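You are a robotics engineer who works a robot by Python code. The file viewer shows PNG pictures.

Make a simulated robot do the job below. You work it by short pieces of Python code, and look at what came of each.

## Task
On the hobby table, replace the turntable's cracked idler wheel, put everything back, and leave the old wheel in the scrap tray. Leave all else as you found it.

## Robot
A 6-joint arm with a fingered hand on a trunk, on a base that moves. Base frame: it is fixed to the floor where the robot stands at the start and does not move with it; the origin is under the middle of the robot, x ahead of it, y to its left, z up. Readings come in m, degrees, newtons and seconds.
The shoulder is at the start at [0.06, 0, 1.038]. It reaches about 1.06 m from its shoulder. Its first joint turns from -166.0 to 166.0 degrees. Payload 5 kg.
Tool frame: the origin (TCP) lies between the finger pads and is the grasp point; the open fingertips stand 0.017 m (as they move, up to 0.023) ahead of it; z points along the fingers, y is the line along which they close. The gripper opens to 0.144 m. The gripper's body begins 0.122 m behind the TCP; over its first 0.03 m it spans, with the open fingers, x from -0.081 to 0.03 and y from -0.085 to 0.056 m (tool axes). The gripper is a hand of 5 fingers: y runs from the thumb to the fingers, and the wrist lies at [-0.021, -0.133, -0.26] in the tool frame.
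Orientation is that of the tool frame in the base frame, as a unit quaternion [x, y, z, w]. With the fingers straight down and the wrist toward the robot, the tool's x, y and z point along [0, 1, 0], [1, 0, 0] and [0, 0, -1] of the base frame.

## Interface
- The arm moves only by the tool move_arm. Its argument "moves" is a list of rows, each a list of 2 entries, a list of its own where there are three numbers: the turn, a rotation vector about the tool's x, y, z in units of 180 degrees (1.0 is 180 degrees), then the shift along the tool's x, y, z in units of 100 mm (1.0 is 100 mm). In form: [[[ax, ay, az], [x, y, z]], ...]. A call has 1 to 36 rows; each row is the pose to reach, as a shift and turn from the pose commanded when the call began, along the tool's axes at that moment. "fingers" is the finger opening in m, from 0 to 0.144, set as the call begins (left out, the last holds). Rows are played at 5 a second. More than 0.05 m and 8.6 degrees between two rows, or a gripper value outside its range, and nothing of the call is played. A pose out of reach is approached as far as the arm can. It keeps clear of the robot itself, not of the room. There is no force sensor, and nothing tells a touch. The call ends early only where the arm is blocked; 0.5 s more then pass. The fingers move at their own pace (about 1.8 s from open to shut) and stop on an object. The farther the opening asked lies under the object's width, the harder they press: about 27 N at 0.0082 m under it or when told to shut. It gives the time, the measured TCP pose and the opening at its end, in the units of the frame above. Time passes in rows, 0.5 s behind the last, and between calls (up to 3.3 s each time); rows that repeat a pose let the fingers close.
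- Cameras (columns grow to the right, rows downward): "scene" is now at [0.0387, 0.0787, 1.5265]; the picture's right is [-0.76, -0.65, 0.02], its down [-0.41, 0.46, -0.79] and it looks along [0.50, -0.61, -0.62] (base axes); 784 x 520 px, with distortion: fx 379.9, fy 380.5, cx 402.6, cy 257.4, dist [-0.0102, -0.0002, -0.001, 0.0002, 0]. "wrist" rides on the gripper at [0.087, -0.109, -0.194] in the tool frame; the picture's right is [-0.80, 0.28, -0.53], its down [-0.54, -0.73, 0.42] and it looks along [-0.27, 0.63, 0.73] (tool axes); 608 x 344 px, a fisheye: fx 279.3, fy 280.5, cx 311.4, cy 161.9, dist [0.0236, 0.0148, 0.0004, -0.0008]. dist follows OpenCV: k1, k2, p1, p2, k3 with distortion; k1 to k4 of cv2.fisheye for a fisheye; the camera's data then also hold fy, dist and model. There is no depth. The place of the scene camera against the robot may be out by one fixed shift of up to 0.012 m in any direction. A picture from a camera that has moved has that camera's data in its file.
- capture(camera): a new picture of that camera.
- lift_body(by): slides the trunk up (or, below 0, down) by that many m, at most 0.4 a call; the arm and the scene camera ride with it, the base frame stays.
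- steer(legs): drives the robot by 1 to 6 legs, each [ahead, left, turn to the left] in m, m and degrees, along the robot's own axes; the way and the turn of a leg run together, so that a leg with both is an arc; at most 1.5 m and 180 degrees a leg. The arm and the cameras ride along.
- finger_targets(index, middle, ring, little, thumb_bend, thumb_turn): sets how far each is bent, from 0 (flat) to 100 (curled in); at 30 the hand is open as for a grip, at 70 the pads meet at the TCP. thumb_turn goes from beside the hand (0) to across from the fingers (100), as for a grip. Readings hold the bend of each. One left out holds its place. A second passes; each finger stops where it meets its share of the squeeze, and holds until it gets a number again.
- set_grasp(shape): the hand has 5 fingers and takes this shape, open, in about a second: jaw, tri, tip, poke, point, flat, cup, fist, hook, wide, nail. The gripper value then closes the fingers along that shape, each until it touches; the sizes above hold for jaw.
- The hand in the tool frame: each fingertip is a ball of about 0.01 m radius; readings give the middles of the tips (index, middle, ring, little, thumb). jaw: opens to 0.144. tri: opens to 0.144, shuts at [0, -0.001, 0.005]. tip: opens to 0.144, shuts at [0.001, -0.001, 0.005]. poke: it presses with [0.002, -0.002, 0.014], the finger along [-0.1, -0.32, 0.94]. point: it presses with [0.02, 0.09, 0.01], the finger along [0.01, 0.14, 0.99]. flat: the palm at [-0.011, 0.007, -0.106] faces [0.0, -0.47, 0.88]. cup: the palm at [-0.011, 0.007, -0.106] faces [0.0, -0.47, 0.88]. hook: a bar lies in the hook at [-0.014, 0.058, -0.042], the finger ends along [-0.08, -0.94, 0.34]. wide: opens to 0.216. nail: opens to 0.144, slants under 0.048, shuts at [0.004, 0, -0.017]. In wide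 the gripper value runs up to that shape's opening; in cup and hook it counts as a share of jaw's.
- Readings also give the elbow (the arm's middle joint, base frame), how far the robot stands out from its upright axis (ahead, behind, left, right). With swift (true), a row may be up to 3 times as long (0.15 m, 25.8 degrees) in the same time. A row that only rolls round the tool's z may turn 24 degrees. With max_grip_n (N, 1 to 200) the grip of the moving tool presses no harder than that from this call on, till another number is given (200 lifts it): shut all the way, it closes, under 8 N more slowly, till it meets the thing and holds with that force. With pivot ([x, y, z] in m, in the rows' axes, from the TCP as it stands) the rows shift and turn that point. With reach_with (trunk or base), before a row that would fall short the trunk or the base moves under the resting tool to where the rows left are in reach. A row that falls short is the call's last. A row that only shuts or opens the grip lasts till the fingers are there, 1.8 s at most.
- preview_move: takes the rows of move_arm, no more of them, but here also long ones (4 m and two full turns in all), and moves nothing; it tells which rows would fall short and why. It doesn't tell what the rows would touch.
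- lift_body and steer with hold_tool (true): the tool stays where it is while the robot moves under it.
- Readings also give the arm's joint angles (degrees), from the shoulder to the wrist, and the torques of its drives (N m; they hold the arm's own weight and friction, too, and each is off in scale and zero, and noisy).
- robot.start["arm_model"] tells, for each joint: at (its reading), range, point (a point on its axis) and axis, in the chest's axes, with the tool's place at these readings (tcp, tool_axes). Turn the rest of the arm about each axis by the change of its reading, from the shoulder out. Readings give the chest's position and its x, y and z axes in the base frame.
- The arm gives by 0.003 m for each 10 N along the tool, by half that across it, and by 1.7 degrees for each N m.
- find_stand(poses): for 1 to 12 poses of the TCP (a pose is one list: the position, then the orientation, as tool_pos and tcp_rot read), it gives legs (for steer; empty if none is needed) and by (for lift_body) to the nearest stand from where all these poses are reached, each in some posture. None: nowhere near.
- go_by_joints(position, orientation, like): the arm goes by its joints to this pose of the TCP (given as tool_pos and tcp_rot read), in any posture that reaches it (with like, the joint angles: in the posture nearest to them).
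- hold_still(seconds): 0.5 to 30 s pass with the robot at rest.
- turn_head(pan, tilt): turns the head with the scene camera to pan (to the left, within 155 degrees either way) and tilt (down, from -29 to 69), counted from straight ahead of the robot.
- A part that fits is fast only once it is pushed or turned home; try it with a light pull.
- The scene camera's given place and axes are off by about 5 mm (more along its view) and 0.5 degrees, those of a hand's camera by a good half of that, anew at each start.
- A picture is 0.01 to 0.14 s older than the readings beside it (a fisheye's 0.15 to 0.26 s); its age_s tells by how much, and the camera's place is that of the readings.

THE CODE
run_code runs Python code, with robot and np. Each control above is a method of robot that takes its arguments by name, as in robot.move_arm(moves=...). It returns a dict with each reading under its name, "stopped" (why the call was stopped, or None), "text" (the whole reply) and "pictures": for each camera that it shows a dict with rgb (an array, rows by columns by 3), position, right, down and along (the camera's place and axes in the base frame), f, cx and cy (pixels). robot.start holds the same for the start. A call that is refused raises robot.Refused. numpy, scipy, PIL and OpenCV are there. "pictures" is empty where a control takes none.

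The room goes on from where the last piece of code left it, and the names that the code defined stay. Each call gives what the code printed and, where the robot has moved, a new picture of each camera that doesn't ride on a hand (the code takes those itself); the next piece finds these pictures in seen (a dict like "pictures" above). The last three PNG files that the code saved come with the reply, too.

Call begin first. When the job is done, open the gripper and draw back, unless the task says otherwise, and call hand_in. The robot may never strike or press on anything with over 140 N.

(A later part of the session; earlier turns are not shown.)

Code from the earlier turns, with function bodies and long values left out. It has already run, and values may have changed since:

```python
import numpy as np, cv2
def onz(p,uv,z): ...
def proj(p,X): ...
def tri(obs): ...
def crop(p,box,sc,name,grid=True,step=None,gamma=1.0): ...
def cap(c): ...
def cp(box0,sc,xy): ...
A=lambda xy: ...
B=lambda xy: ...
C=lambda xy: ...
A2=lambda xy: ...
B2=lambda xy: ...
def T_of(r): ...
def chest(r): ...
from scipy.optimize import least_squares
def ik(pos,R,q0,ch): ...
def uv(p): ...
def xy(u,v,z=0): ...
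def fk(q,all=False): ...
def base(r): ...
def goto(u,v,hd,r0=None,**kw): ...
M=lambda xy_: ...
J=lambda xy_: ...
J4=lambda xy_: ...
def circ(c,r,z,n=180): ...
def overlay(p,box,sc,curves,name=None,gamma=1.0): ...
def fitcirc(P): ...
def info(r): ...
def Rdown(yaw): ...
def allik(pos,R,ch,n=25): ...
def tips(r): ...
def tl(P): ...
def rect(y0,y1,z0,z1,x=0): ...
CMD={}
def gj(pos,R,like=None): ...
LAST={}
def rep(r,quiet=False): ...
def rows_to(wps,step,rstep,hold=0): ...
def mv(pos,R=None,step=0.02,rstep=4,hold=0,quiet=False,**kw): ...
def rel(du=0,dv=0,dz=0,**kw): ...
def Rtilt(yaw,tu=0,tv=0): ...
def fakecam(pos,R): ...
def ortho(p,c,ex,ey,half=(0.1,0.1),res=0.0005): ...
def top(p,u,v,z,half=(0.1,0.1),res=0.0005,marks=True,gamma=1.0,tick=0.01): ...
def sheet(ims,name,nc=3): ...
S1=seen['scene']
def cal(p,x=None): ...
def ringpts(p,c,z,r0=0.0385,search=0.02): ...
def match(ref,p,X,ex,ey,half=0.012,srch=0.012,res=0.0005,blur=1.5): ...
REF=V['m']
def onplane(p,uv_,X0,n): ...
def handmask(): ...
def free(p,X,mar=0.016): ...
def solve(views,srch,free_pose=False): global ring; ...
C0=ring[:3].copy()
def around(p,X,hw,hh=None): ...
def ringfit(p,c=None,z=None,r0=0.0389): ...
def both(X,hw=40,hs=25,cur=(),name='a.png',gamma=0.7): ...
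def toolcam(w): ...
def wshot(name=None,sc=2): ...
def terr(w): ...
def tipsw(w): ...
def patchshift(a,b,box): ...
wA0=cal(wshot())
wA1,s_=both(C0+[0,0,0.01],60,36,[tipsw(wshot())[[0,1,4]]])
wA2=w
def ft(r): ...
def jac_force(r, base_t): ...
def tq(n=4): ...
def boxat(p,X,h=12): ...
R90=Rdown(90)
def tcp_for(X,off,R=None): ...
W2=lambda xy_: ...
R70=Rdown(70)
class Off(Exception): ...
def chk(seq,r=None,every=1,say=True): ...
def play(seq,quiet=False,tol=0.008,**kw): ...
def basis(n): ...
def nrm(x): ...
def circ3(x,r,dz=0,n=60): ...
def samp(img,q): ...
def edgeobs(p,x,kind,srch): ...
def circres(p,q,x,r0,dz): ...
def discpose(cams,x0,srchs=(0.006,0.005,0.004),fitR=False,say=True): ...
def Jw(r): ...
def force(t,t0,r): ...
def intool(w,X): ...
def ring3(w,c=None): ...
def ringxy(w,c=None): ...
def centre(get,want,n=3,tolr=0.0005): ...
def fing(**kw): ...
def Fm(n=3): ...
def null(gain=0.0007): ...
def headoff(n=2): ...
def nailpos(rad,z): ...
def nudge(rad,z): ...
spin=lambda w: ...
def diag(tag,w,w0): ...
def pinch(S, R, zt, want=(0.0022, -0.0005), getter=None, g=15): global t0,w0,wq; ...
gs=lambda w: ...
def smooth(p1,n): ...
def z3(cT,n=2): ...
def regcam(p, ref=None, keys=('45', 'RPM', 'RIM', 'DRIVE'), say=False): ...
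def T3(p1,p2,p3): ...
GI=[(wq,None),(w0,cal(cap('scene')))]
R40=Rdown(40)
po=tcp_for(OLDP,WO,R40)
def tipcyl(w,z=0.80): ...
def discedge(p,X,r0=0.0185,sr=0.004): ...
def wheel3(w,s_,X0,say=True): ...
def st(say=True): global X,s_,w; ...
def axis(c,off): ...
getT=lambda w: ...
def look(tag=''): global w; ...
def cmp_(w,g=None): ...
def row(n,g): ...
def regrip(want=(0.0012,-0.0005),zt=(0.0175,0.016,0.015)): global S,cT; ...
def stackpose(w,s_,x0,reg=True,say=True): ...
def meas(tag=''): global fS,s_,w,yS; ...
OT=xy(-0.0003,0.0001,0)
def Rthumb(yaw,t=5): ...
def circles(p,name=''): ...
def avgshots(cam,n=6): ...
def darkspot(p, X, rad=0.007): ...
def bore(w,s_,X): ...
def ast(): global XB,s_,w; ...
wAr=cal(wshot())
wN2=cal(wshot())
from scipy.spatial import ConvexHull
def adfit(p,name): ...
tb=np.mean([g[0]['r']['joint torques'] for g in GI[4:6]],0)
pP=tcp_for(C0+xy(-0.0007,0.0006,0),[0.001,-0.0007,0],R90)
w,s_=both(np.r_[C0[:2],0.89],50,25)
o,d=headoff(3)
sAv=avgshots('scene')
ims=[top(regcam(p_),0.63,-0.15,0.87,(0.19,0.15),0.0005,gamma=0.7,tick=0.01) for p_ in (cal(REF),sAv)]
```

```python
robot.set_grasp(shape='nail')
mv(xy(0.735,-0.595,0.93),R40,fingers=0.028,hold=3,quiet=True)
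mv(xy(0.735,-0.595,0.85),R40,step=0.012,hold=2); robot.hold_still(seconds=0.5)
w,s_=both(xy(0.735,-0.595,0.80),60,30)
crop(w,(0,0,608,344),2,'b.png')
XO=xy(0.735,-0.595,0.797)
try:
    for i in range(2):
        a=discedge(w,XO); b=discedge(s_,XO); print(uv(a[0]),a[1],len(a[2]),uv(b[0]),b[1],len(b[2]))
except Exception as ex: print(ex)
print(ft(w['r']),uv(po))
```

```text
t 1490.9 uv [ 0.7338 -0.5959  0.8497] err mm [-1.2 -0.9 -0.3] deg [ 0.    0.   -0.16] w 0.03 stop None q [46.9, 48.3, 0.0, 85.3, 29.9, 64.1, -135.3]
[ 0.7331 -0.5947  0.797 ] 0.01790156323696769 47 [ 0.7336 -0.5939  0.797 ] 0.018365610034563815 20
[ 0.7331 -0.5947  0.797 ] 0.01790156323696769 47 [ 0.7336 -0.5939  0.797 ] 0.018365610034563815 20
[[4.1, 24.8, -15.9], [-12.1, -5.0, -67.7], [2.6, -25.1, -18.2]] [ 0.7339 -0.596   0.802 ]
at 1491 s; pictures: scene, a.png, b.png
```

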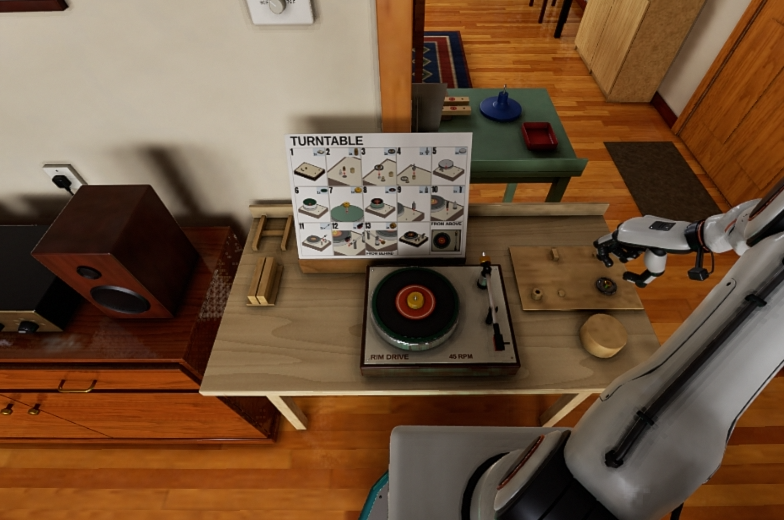

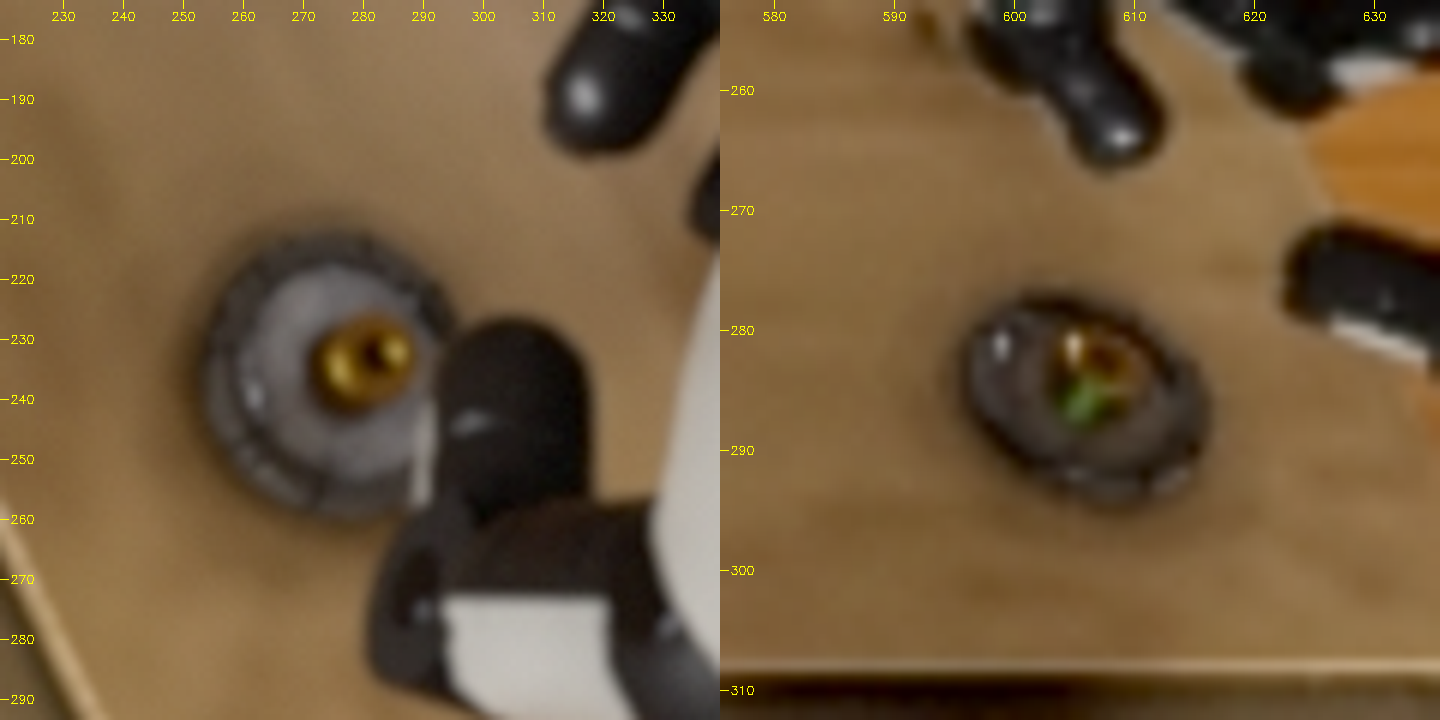

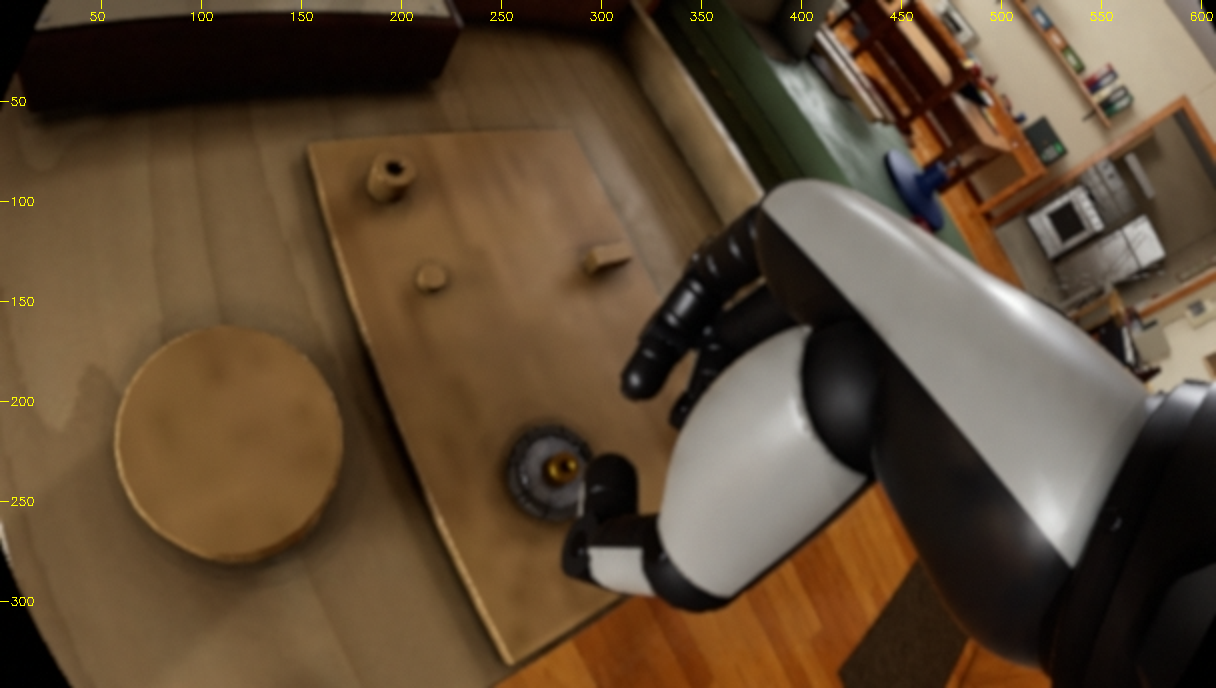

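```python
XO=xy(0.7333,-0.5945,0.797)
pO=tcp_for(XO,[0.0036,-0.0005,0],R40)
mv(np.r_[pO[:2],0.812],step=0.008,hold=1,quiet=True); t0=tq(3)
w=cal(wshot()); a=discedge(w,XO); dd=intool(w,a[0]); print(dd*1000)
pO=pO+R40.apply([dd[0]-0.0036,dd[1]+0.0005,0])*0.7
for z in (0.803,0.798,0.796,0.794,0.793):
    mv(np.r_[pO[:2],z],step=0.003,quiet=True); F=Fm(2); w=cal(wshot()); print(z,F.round(1),uv(w['tool'][0]).round(4))
    if F[2]>1.2: break
w,s_=both(xy(0.7333,-0.5945,0.802),45,22)
```

```text
Traceback (most recent call last):
  File "code151", line 4, in <module>
    w=cal(wshot()); a=discedge(w,XO); dd=intool(w,a[0]); print(dd*1000)
                      ~~~~~~~~^^^^^^
  File "code92", line 13, in discedge
    P=np.array(P); Y=onz(p,P,X[2])
                     ~~~^^^^^^^^^^
  File "code2", line 14, in onz
    d=np.atleast_2d(ray(p,uv)); t=(z-p['position'][2])/d[:,2]
                    ~~~^^^^^^
  File "code2", line 10, in ray
    n=n.reshape(-1,2); d=np.c_[n,np.ones(len(n))]@Rc(p).T
      ^^^^^^^^^
AttributeError: 'NoneType' object has no attribute 'reshape'
at 1495 s; pictures: scene
```

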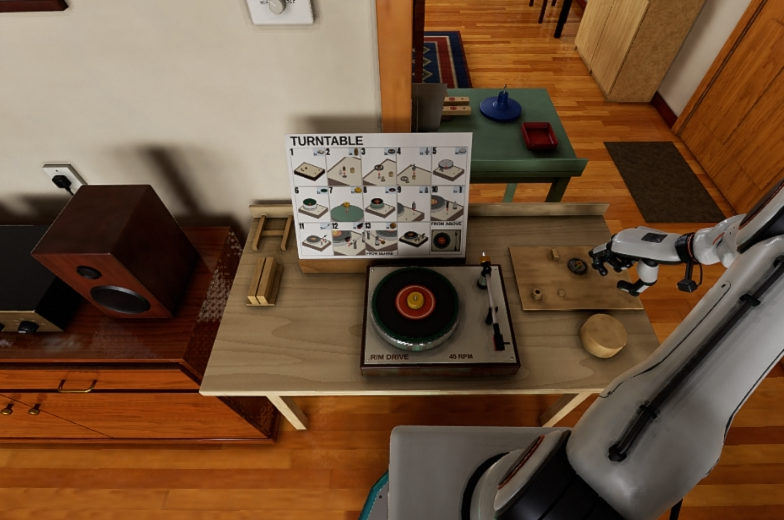

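```python
print(uv(CMD['p']),uv(w['tool'][0]),LAST['r']['text'][:600])
crop(w,(0,0,608,344),2,'b.png')
s_=cal(cap('scene')); crop(s_,(500,220,680,320),7,'a.png')
```

```text
[ 0.736  -0.5969  0.812 ] [ 0.7348 -0.5976  0.8137] time_s: 1493.0
tool_pos: [0.5277, -0.7867, 0.8136]
tcp_rot: [0.553, 0.833, 0.0, 0.0]
width: 0.03
shape: nail
bend: [71.0, 93.0, 95.0, 96.0, 48.0, 100.0]
fingertips: [[0.0041, 0.0248, -0.0159], [-0.0121, -0.005, -0.0677], [-0.0349, -0.0099, -0.079], [-0.0524, -0.0118, -0.0883], [0.0026, -0.0251, -0.0182]]
joint angles: [47.1, 52.7, 0.0, 83.6, 32.0, 62.0, -137.3]
joint torques: [-0.25, -34.47, -1.68, -11.1, 1.5, 1.74, -0.24]
elbow: [0.2758, -0.5764, 1.3436]
joints allow a turn about the tool's z of: [60.0, -50.0]
trunk travel left (down, up): [-0.57, 0.02]
robot x, y, heading: [0.0842, -0.2834,
at 1495 s; pictures: b.png, a.png
```

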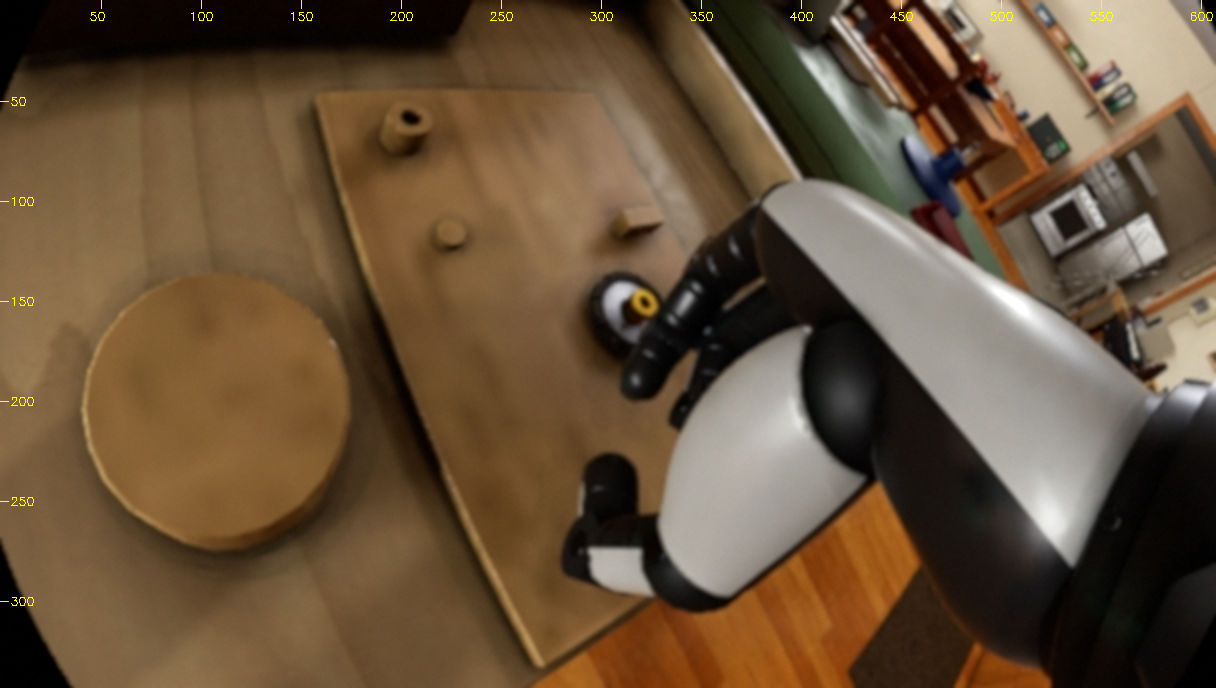

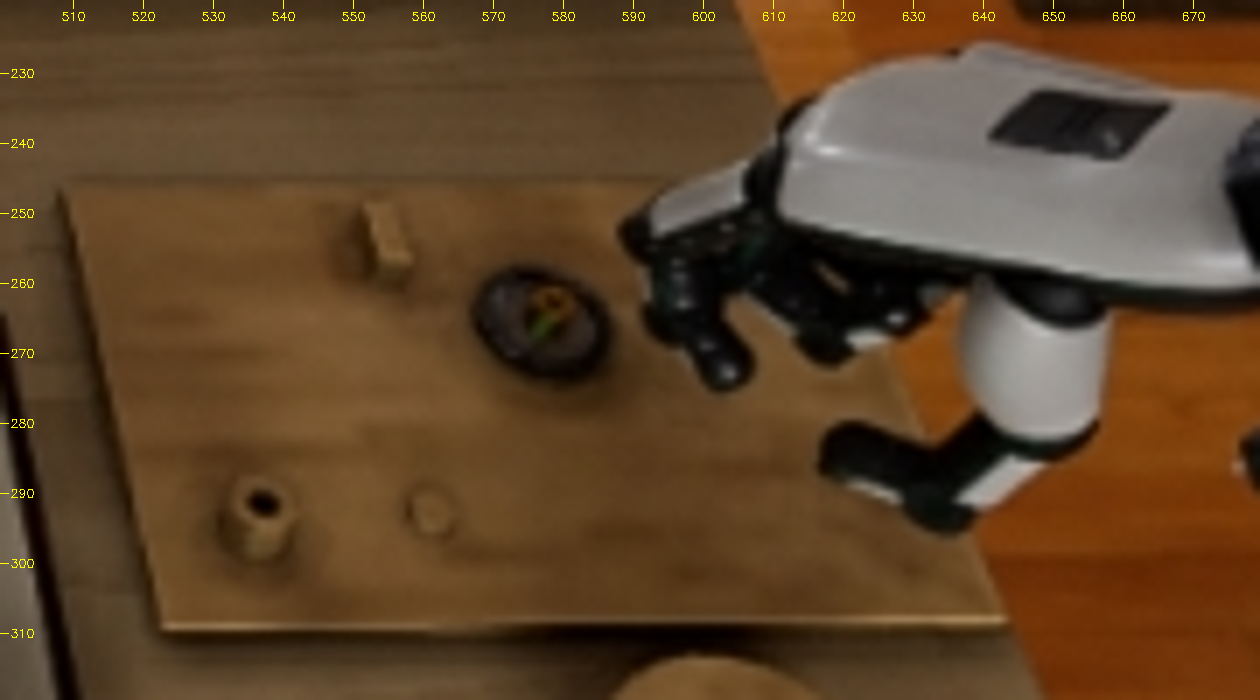

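```python
sa=s_
robot.hold_still(seconds=2); sb=cal(cap('scene')); print('moved px',patchshift(sa,sb,(565,255,590,277)))
mv(np.r_[CMD['p'][:2],0.88],step=0.01,quiet=True)
X0=onz(sb,(577,266),0.80)[0] if np.ndim(onz(sb,(577,266),0.80))>1 else onz(sb,(577,266),0.80); print(uv(X0))
mv(np.r_[X0[:2],0.88]+xy(-0.005,-0.025,0),R40,hold=2,quiet=True); robot.hold_still(seconds=1)
w,s_=both(X0,40,20)
crop(w,(0,0,608,344),2,'b.png')
```

```text
moved px [-0.02  0.02]
[ 0.7905 -0.5355  0.8   ]
at 1501 s; pictures: scene, a.png, b.png
```

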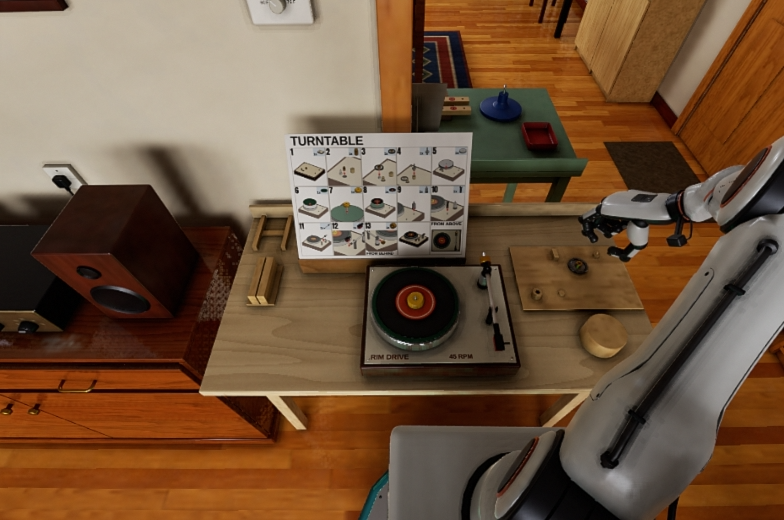

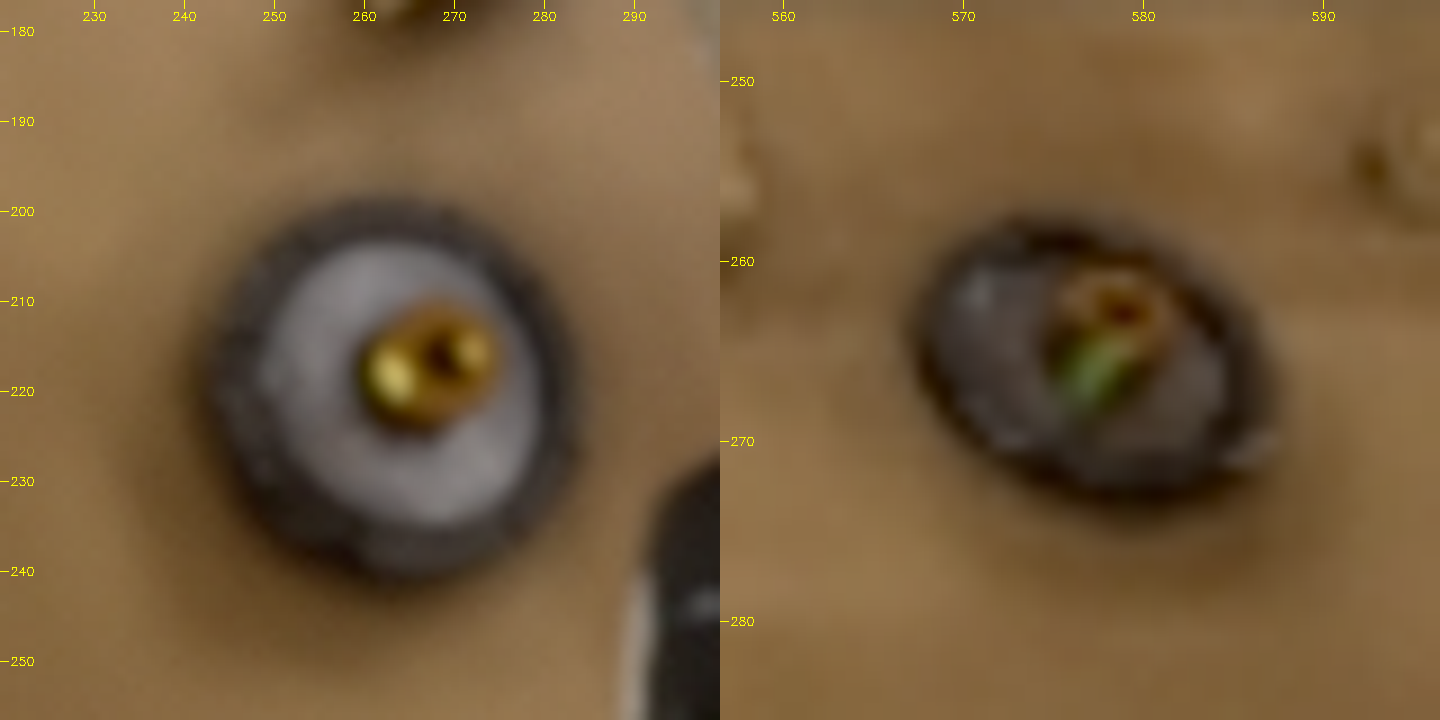

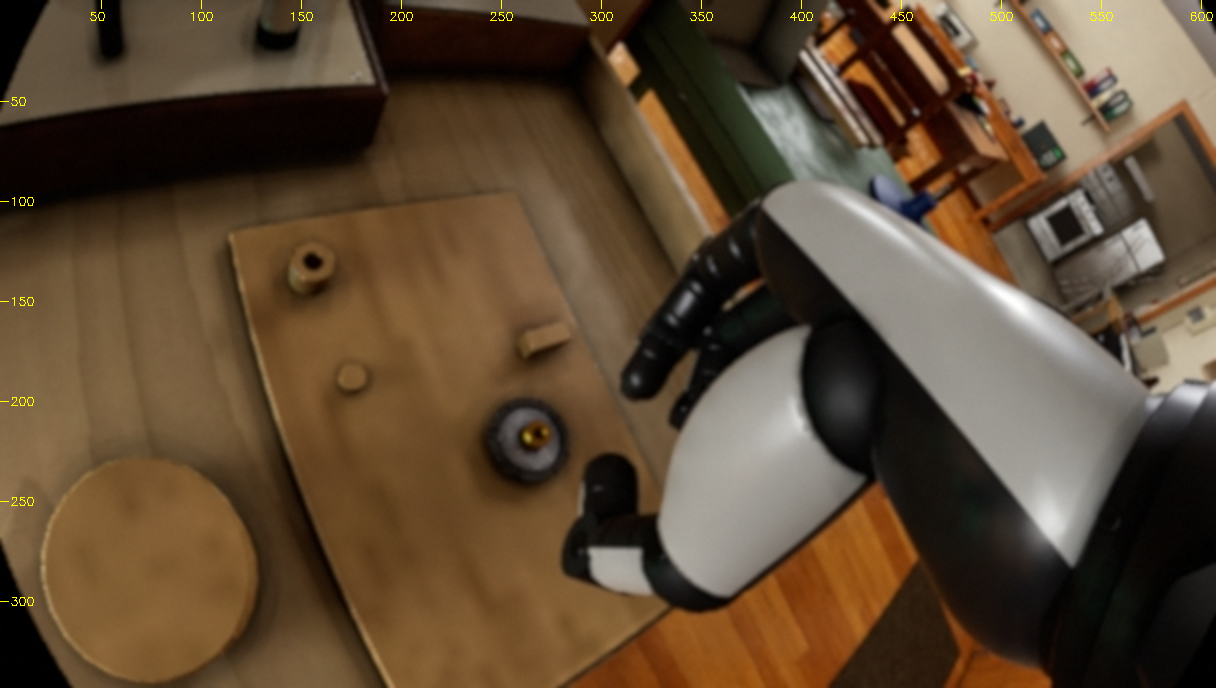

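```python
X=X0.copy()
for i in range(3):
    a=discedge(w,X); b=discedge(s_,X); X,er=tri([(w,proj(w,a[0])),(s_,proj(s_,b[0]))]); print(uv(X),round(a[1],4),round(b[1],4),len(a[2]),len(b[2]),er)
H,er=tri([(w,(268.7,216.2)),(s_,(578.9,262.8))]); print('hub top',uv(H),er)
XO=X; wO1=w; sO1=s_
r=robot.hold_still(seconds=0.5)
for Rr,pp in ((Rtilt(40,25,-20),XO+xy(-0.03,-0.10,0.075)),(Rtilt(60,25,-25),XO+xy(-0.03,-0.10,0.075))):
    q_,er=ik(pp,Rr,r['joint angles'],chest(r)); cam=pp+Rr.apply([0.087,-0.109,-0.194]); print(q_.round(0),er,uv(cam),uv(cam-XO),'wrist',uv(pp+Rr.apply([-0.021,-0.133,-0.26])))
```

```text
[ 0.7974 -0.5385  0.7929] 0.0179 0.0199 48 38 [[-0.5, 0.4], [-0.1, -0.3]]
[ 0.7971 -0.5386  0.7931] 0.0184 0.0203 48 38 [[-0.5, 0.5], [-0.1, -0.3]]
[ 0.7971 -0.5386  0.7931] 0.0184 0.0203 48 38 [[-0.6, 0.5], [-0.1, -0.3]]
hub top [ 0.7952 -0.5385  0.8083] [[-0.2, 0.2], [-0.0, -0.1]]
[  57.   68.    0.   62.   38.   98. -152.] 1.527582586073803e-10 [ 0.5697 -0.6986  0.9887] [-0.2274 -0.16    0.1956] wrist [ 0.5951 -0.8211  1.0192]
[  57.   75.    0.   49.   28.  113. -172.] 0.002552356577598025 [ 0.5674 -0.7358  0.9562] [-0.2297 -0.1972  0.1631] wrist [ 0.6134 -0.8435  1.0101]
at 1501 s; pictures: scene
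```

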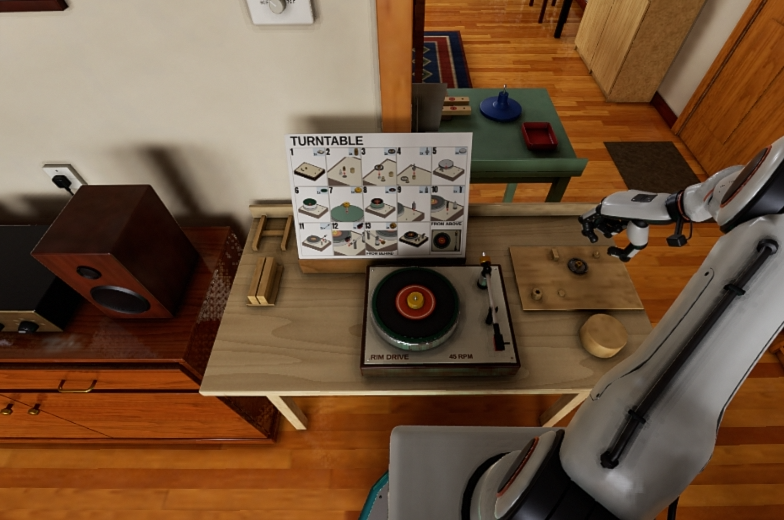

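```python
def findwheel(w,X):
    # brass hub by colour, then the grey disc's edge
    im=ortho(w,np.r_[X[:2],0.803],np.array([1.,0,0]),np.array([0,1.,0]),(0.12,0.12),0.001).astype(np.float32)
    grey=((np.abs(im[...,0]-im[...,2])<0.18*im[...,0])&(im[...,2]>55)&(im[...,2]<190)).astype(np.float32)
    k=np.zeros((41,41),np.float32); cv2.circle(k,(20,20),17,1,-1); cv2.circle(k,(20,20),9,0,-1)
    sc_=cv2.filter2D(grey,-1,k/k.sum()); return sc_.max()
XO=xy(0.7952,-0.5385,0.797)
a=discedge(w,XO); b=discedge(s_,XO); print(uv(a[0]),a[1],uv(b[0]),b[1])
XO=a[0]; pO=tcp_for(XO,[0.0036,-0.0005,0],R40)
for z in (0.85,0.825,0.812):
    mv(np.r_[pO[:2],z],R40,step=0.008,hold=1,quiet=True)
    w=cal(wshot()); s_=cal(cap('scene'))
    try: a=discedge(w,XO); dd=intool(w,a[0]); print(z,uv(a[0]).round(4),round(a[1],4),len(a[2]),(dd*1000).round(1))
    except Exception as ex: print(z,'lost',ex); break
t0=tq(3)
w,s_=both(XO+[0,0,0.005],50,25)
```

```text
[ 0.7959 -0.5387  0.797 ] 0.01813345488634224 [ 0.7935 -0.5362  0.797 ] 0.020000880417837926
0.85 [ 0.7945 -0.5377  0.797 ] 0.018 48 [ 4.2 -0.7 52.9]
0.825 [ 0.7952 -0.5382  0.797 ] 0.0181 39 [ 3.5 -1.4 27.1]
0.812 [ 0.7955 -0.5382  0.797 ] 0.0182 38 [ 4.4 -0.8 14.5]
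at 1507 s; pictures: scene, a.png
```

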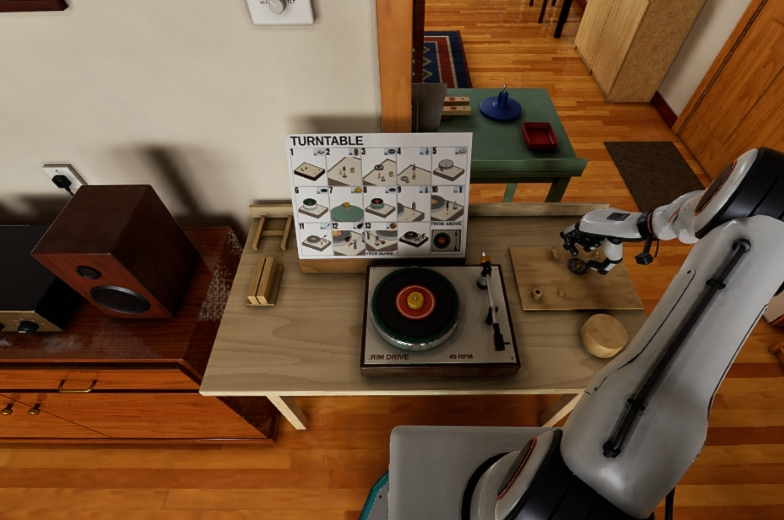

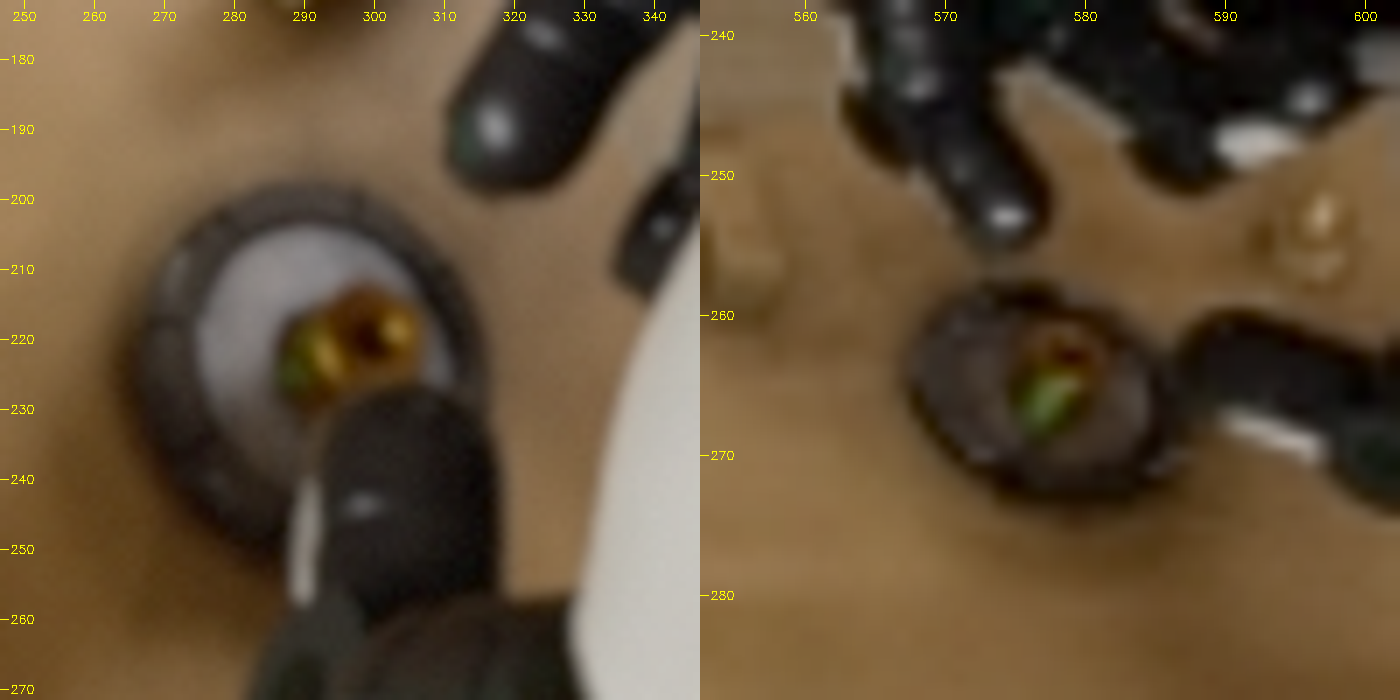

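```python
pg=np.ravel(onz(s_,(554.5,252),0.808)); print('square peg in tool',(intool(w,pg)*1000).round(0))
for z in (0.804,0.799,0.796,0.7945,0.793):
    mv(np.r_[pO[:2],z],step=0.003,quiet=True); F=Fm(2); w=cal(wshot()); print(z,F.round(1),uv(w['tool'][0]).round(4))
    if F[2]>1.2: rel(0,0,0.001,quiet=True); break
wO2=w
r=mv(CMD['p'],hold=7,fingers=0.0,max_grip_n=8,quiet=True); wO3=cal(wshot()); print(r['width'],ft(r),Fm(2).round(1))
rel(0,0,0.010,step=0.003,quiet=True); robot.hold_still(seconds=2); wO4=cal(wshot()); print(wO4['r']['width'],patchshift(wO3,wO4,(280,195,312,225)))
sheet([crop(g,(255,160,375,280),4,None,gamma=0.7) for g in (wO2,wO3,wO4)],'a.png',3)
```

```text
square peg in tool [24. 62.  3.]
0.804 [-0.2 -0.1  0.2] [ 0.7985 -0.5419  0.8042]
0.799 [ 0.1  0.1 -0.2] [ 0.7976 -0.5407  0.7997]
0.796 [ 0.2  0.  -0.1] [ 0.7967 -0.5405  0.7975]
0.7945 [-0.  -0.2  0.3] [ 0.7977 -0.5408  0.7954]
0.793 [ 0.   0.1 -0.2] [ 0.7983 -0.5406  0.7923]
0.0083 [[4.9, 13.9, -15.9], [-11.5, -5.2, -77.3], [2.9, -17.5, -18.4]] [0.1 0.1 1.1]
0.0059 [-0.27  0.49]
at 1525 s; pictures: scene, a.png
```

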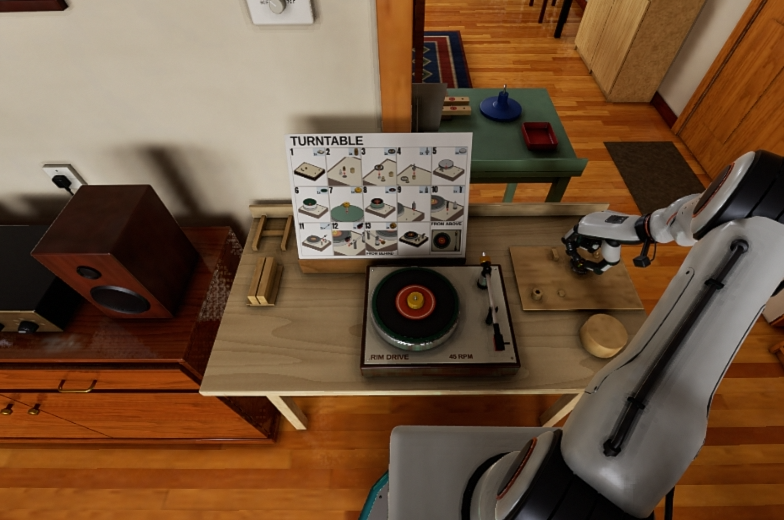

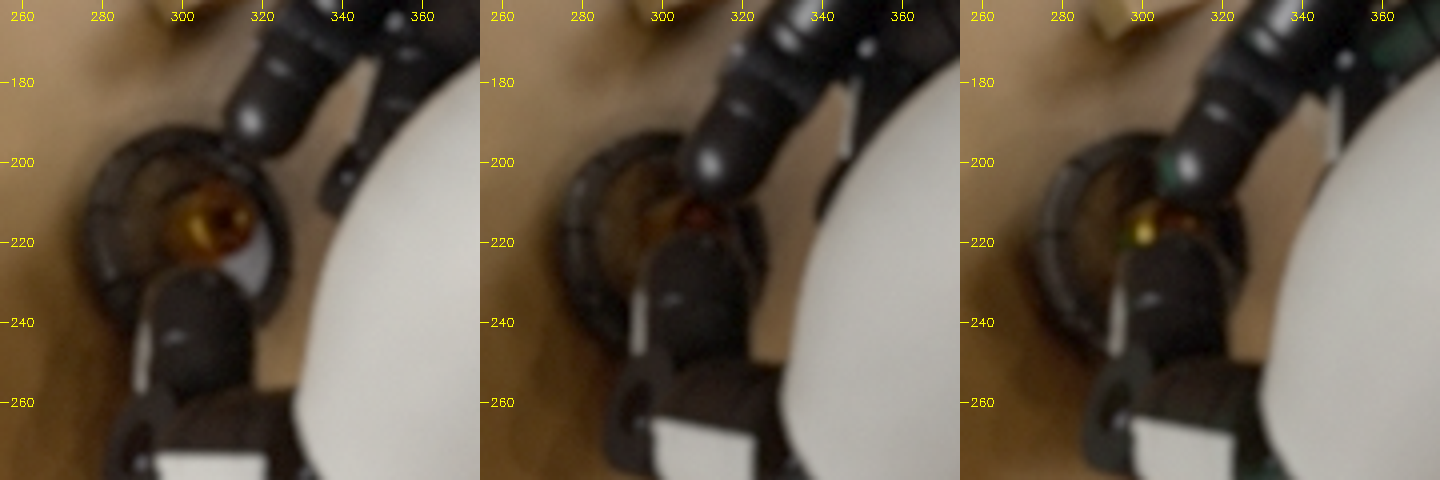

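```python
bO=(273,195,300,240)
for k in range(3):
    robot.hold_still(seconds=6); w=cal(wshot()); print(w['r']['time_s'],w['r']['width'],patchshift(wO4,w,(278,200,305,232)),ft(w['r'])[0],ft(w['r'])[2])
p_a=CMD['p'].copy()
for k in range(2):
    mv(p_a+xy(-0.012,0,0.006),step=0.014,quiet=True); mv(p_a,step=0.014,quiet=True)
robot.hold_still(seconds=6)
w=cal(wshot()); print(w['r']['width'],patchshift(wO4,w,(278,200,305,232)))
sheet([crop(g,(265,180,345,260),9,None,gamma=0.55) for g in (wO4,w)],'a.png',2)
```

```text
1522.9 0.0059 [-0.3  -0.36] [4.9, 11.8, -14.7] [3.5, -16.4, -16.8]
1522.9 0.0059 [-0.48 -0.43] [4.9, 11.8, -14.7] [3.5, -16.4, -16.8]
1522.9 0.0059 [ 0.22 -1.08] [4.9, 11.8, -14.7] [3.5, -16.4, -16.8]
0.0068 [-0.4  -0.44]
at 1552 s; pictures: scene, a.png
```

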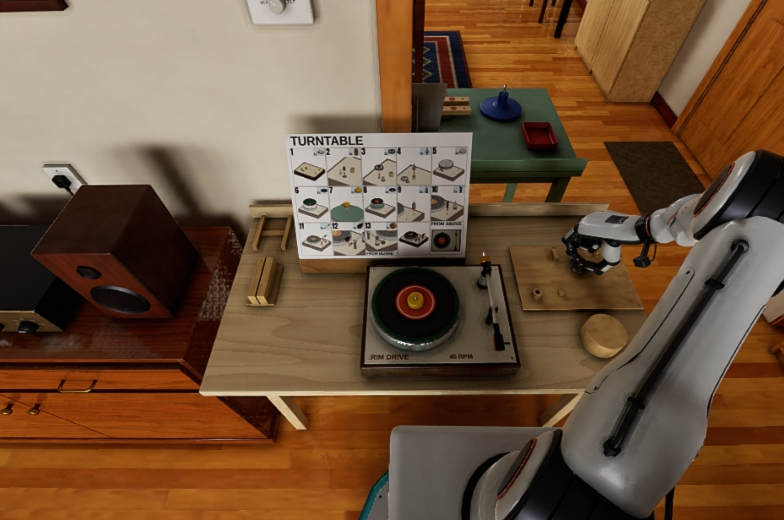

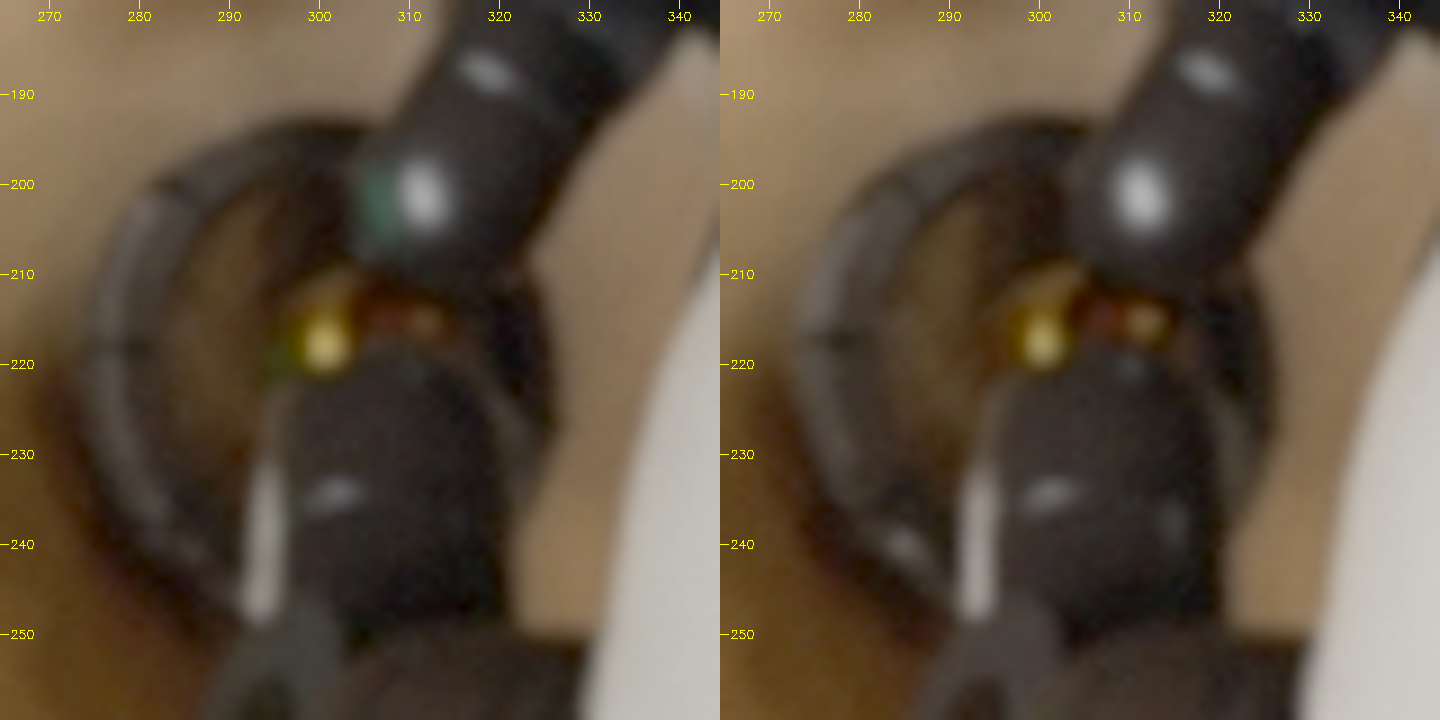

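```python
mv(np.r_[CMD['p'][:2],0.90],step=0.01,quiet=True)
mv(xy(0.72,-0.50,1.02),R40,quiet=True)
r=mv(xy(0.62,-0.30,1.03),Rdown(60),hold=1); print(r['stands out'],uv(r['elbow']))
w=cal(wshot()); print(patchshift(wO4,w,(278,200,305,232)),r['width'])
ims=[]
for pan,tilt in ((-50,40),(-100,50),(-150,55)):
    robot.turn_head(pan=pan,tilt=tilt); ims.append(cap('scene')['rgb'])
ims.append(cv2.resize(w['rgb'],(784,520)))
sheet(ims,'a.png',2)
r=robot.turn_head(pan=-60,tilt=50)
```

```text
t 1560.2 uv [ 0.6184 -0.3007  1.0316] err mm [-1.6 -0.7  1.6] deg [-0.11  0.01 -0.29] w 0.0064 stop None q [27.5, 0.5, 0.0, 127.7, 25.5, 69.1, -132.5]
[0.547, 0.319, 0.319, 0.319] [ 0.2638 -0.2662  1.5127]
[-0.23 -0.38] 0.0064
at 1567 s; pictures: scene, a.png
```

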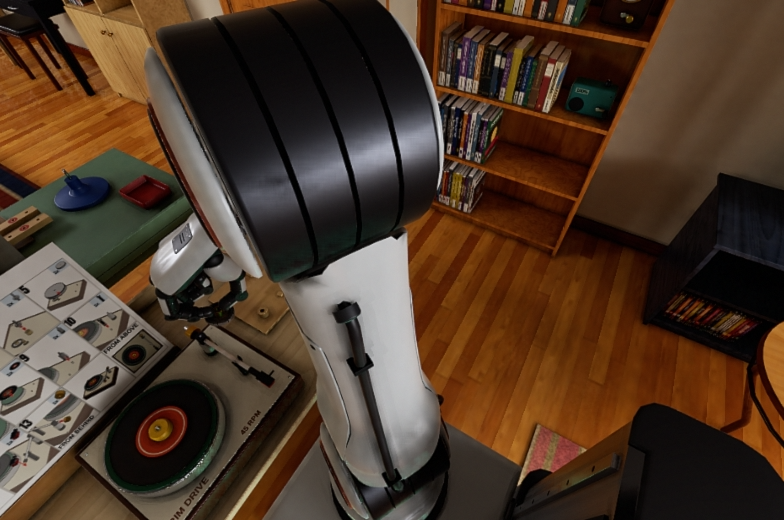

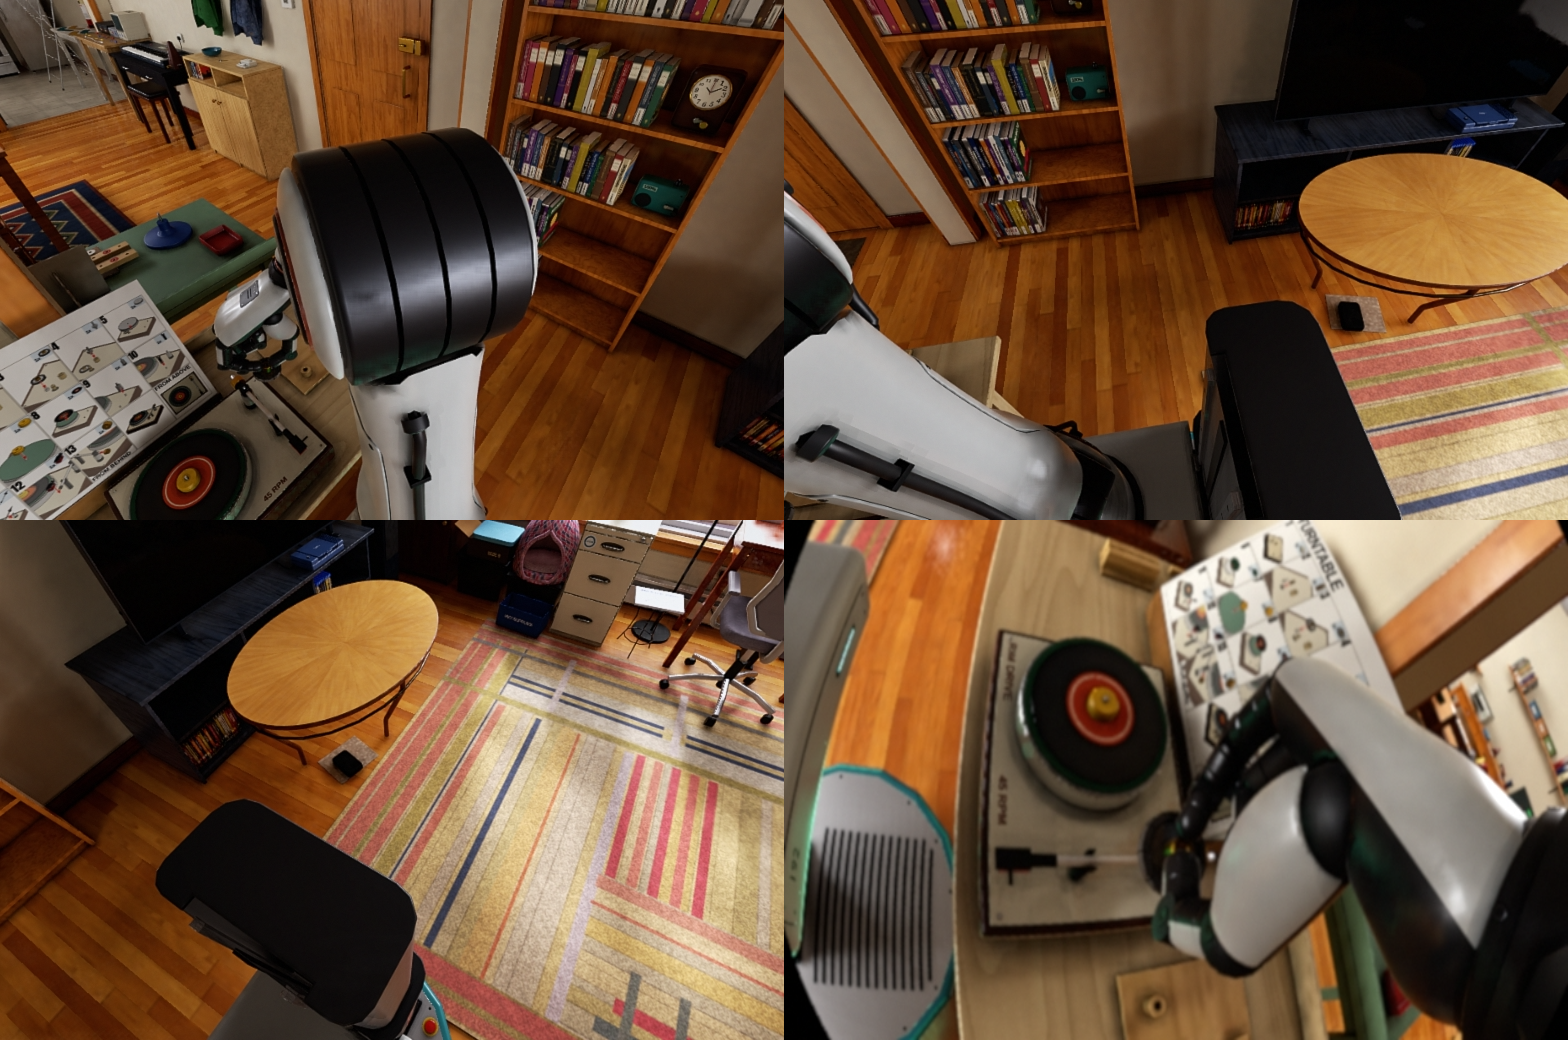

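```python
def held():
    w=cal(wshot()); print('held',patchshift(wO4,w,(278,200,305,232)),LAST['r']['width']); return w
r=goto(0.08,-0.25,0); LAST['r']=r
r=goto(0.08,-1.16,0); LAST['r']=r
CMD['p'],CMD['R']=toolcam(cap('wrist'))
w=held()
robot.turn_head(pan=35,tilt=45); a=cap('scene')['rgb']; robot.turn_head(pan=-35,tilt=45)
sheet([a,cv2.resize(w['rgb'],(784,520))],'a.png',2)
```

```text
base uv [ 0.08   -0.2497] 0.1999999999999993 None [0.548, 0.318, 0.319, 0.319] [0.0228, -0.0069, 0.9997]
base uv [ 0.0769 -1.1735] 0.0 None [0.547, 0.319, 0.319, 0.319] [0.0003, -0.0008, 1.0]
held None 0.0055
at 1578 s; pictures: scene, a.png
```

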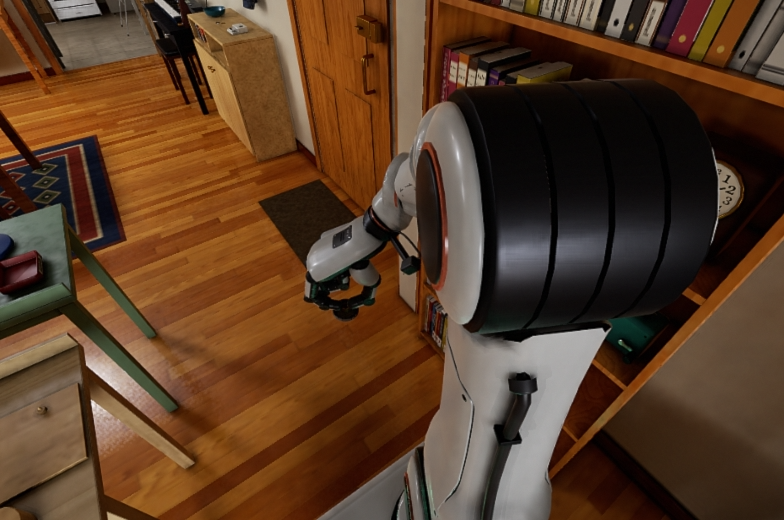

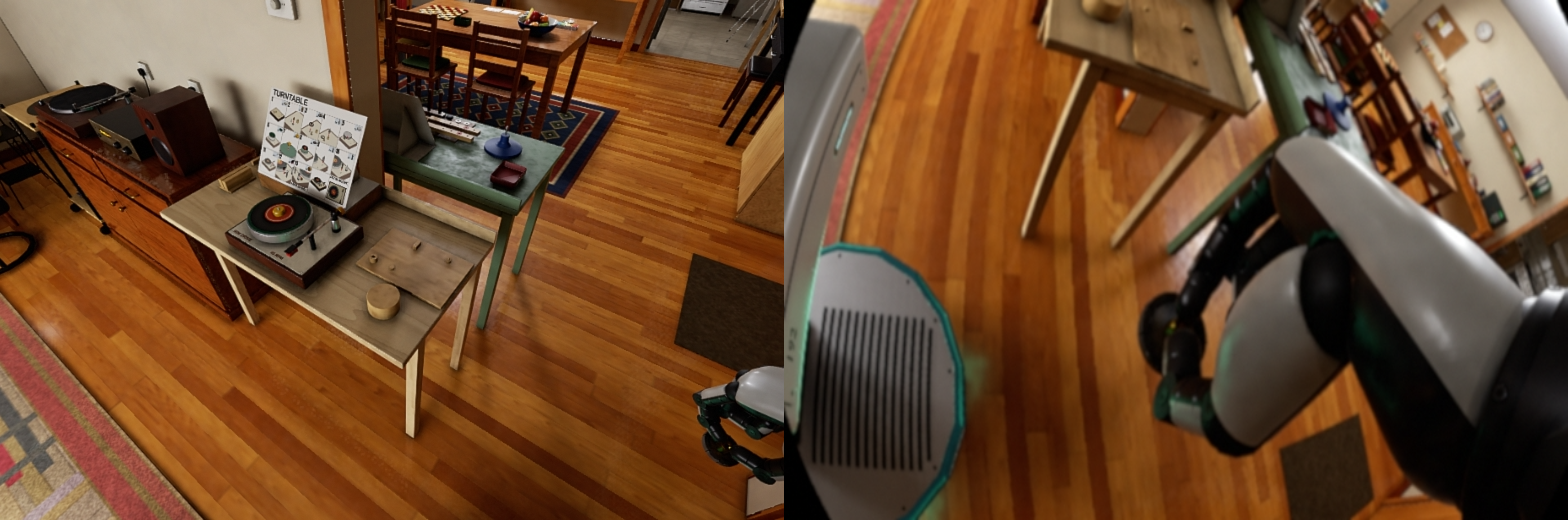

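```python
robot.turn_head(pan=25,tilt=50)
r=goto(0.75,-1.17,0)
r=goto(1.38,-1.17,0)
r=goto(1.38,-1.17,70); LAST['r']=r
CMD['p'],CMD['R']=toolcam(cap('wrist'))
w=held()
robot.turn_head(pan=20,tilt=52); s_=cal(cap('scene'))
crop(w,(0,0,608,344),2,'a.png')
```

```text
base uv [ 0.7593 -1.1681] 0.10000000000000142 None [0.546, 0.319, 0.319, 0.319] [0.0002, 0.0001, 1.0]
base uv [ 1.3772 -1.1805] -1.0 None [0.546, 0.319, 0.319, 0.319] [0.0003, 0.0, 1.0]
base uv [ 1.3817 -1.1677] 69.4 None [0.547, 0.319, 0.319, 0.319] [0.0002, 0.0005, 1.0]
held [-3.28  0.83] 0.0057
at 1594 s; pictures: scene, a.png
```

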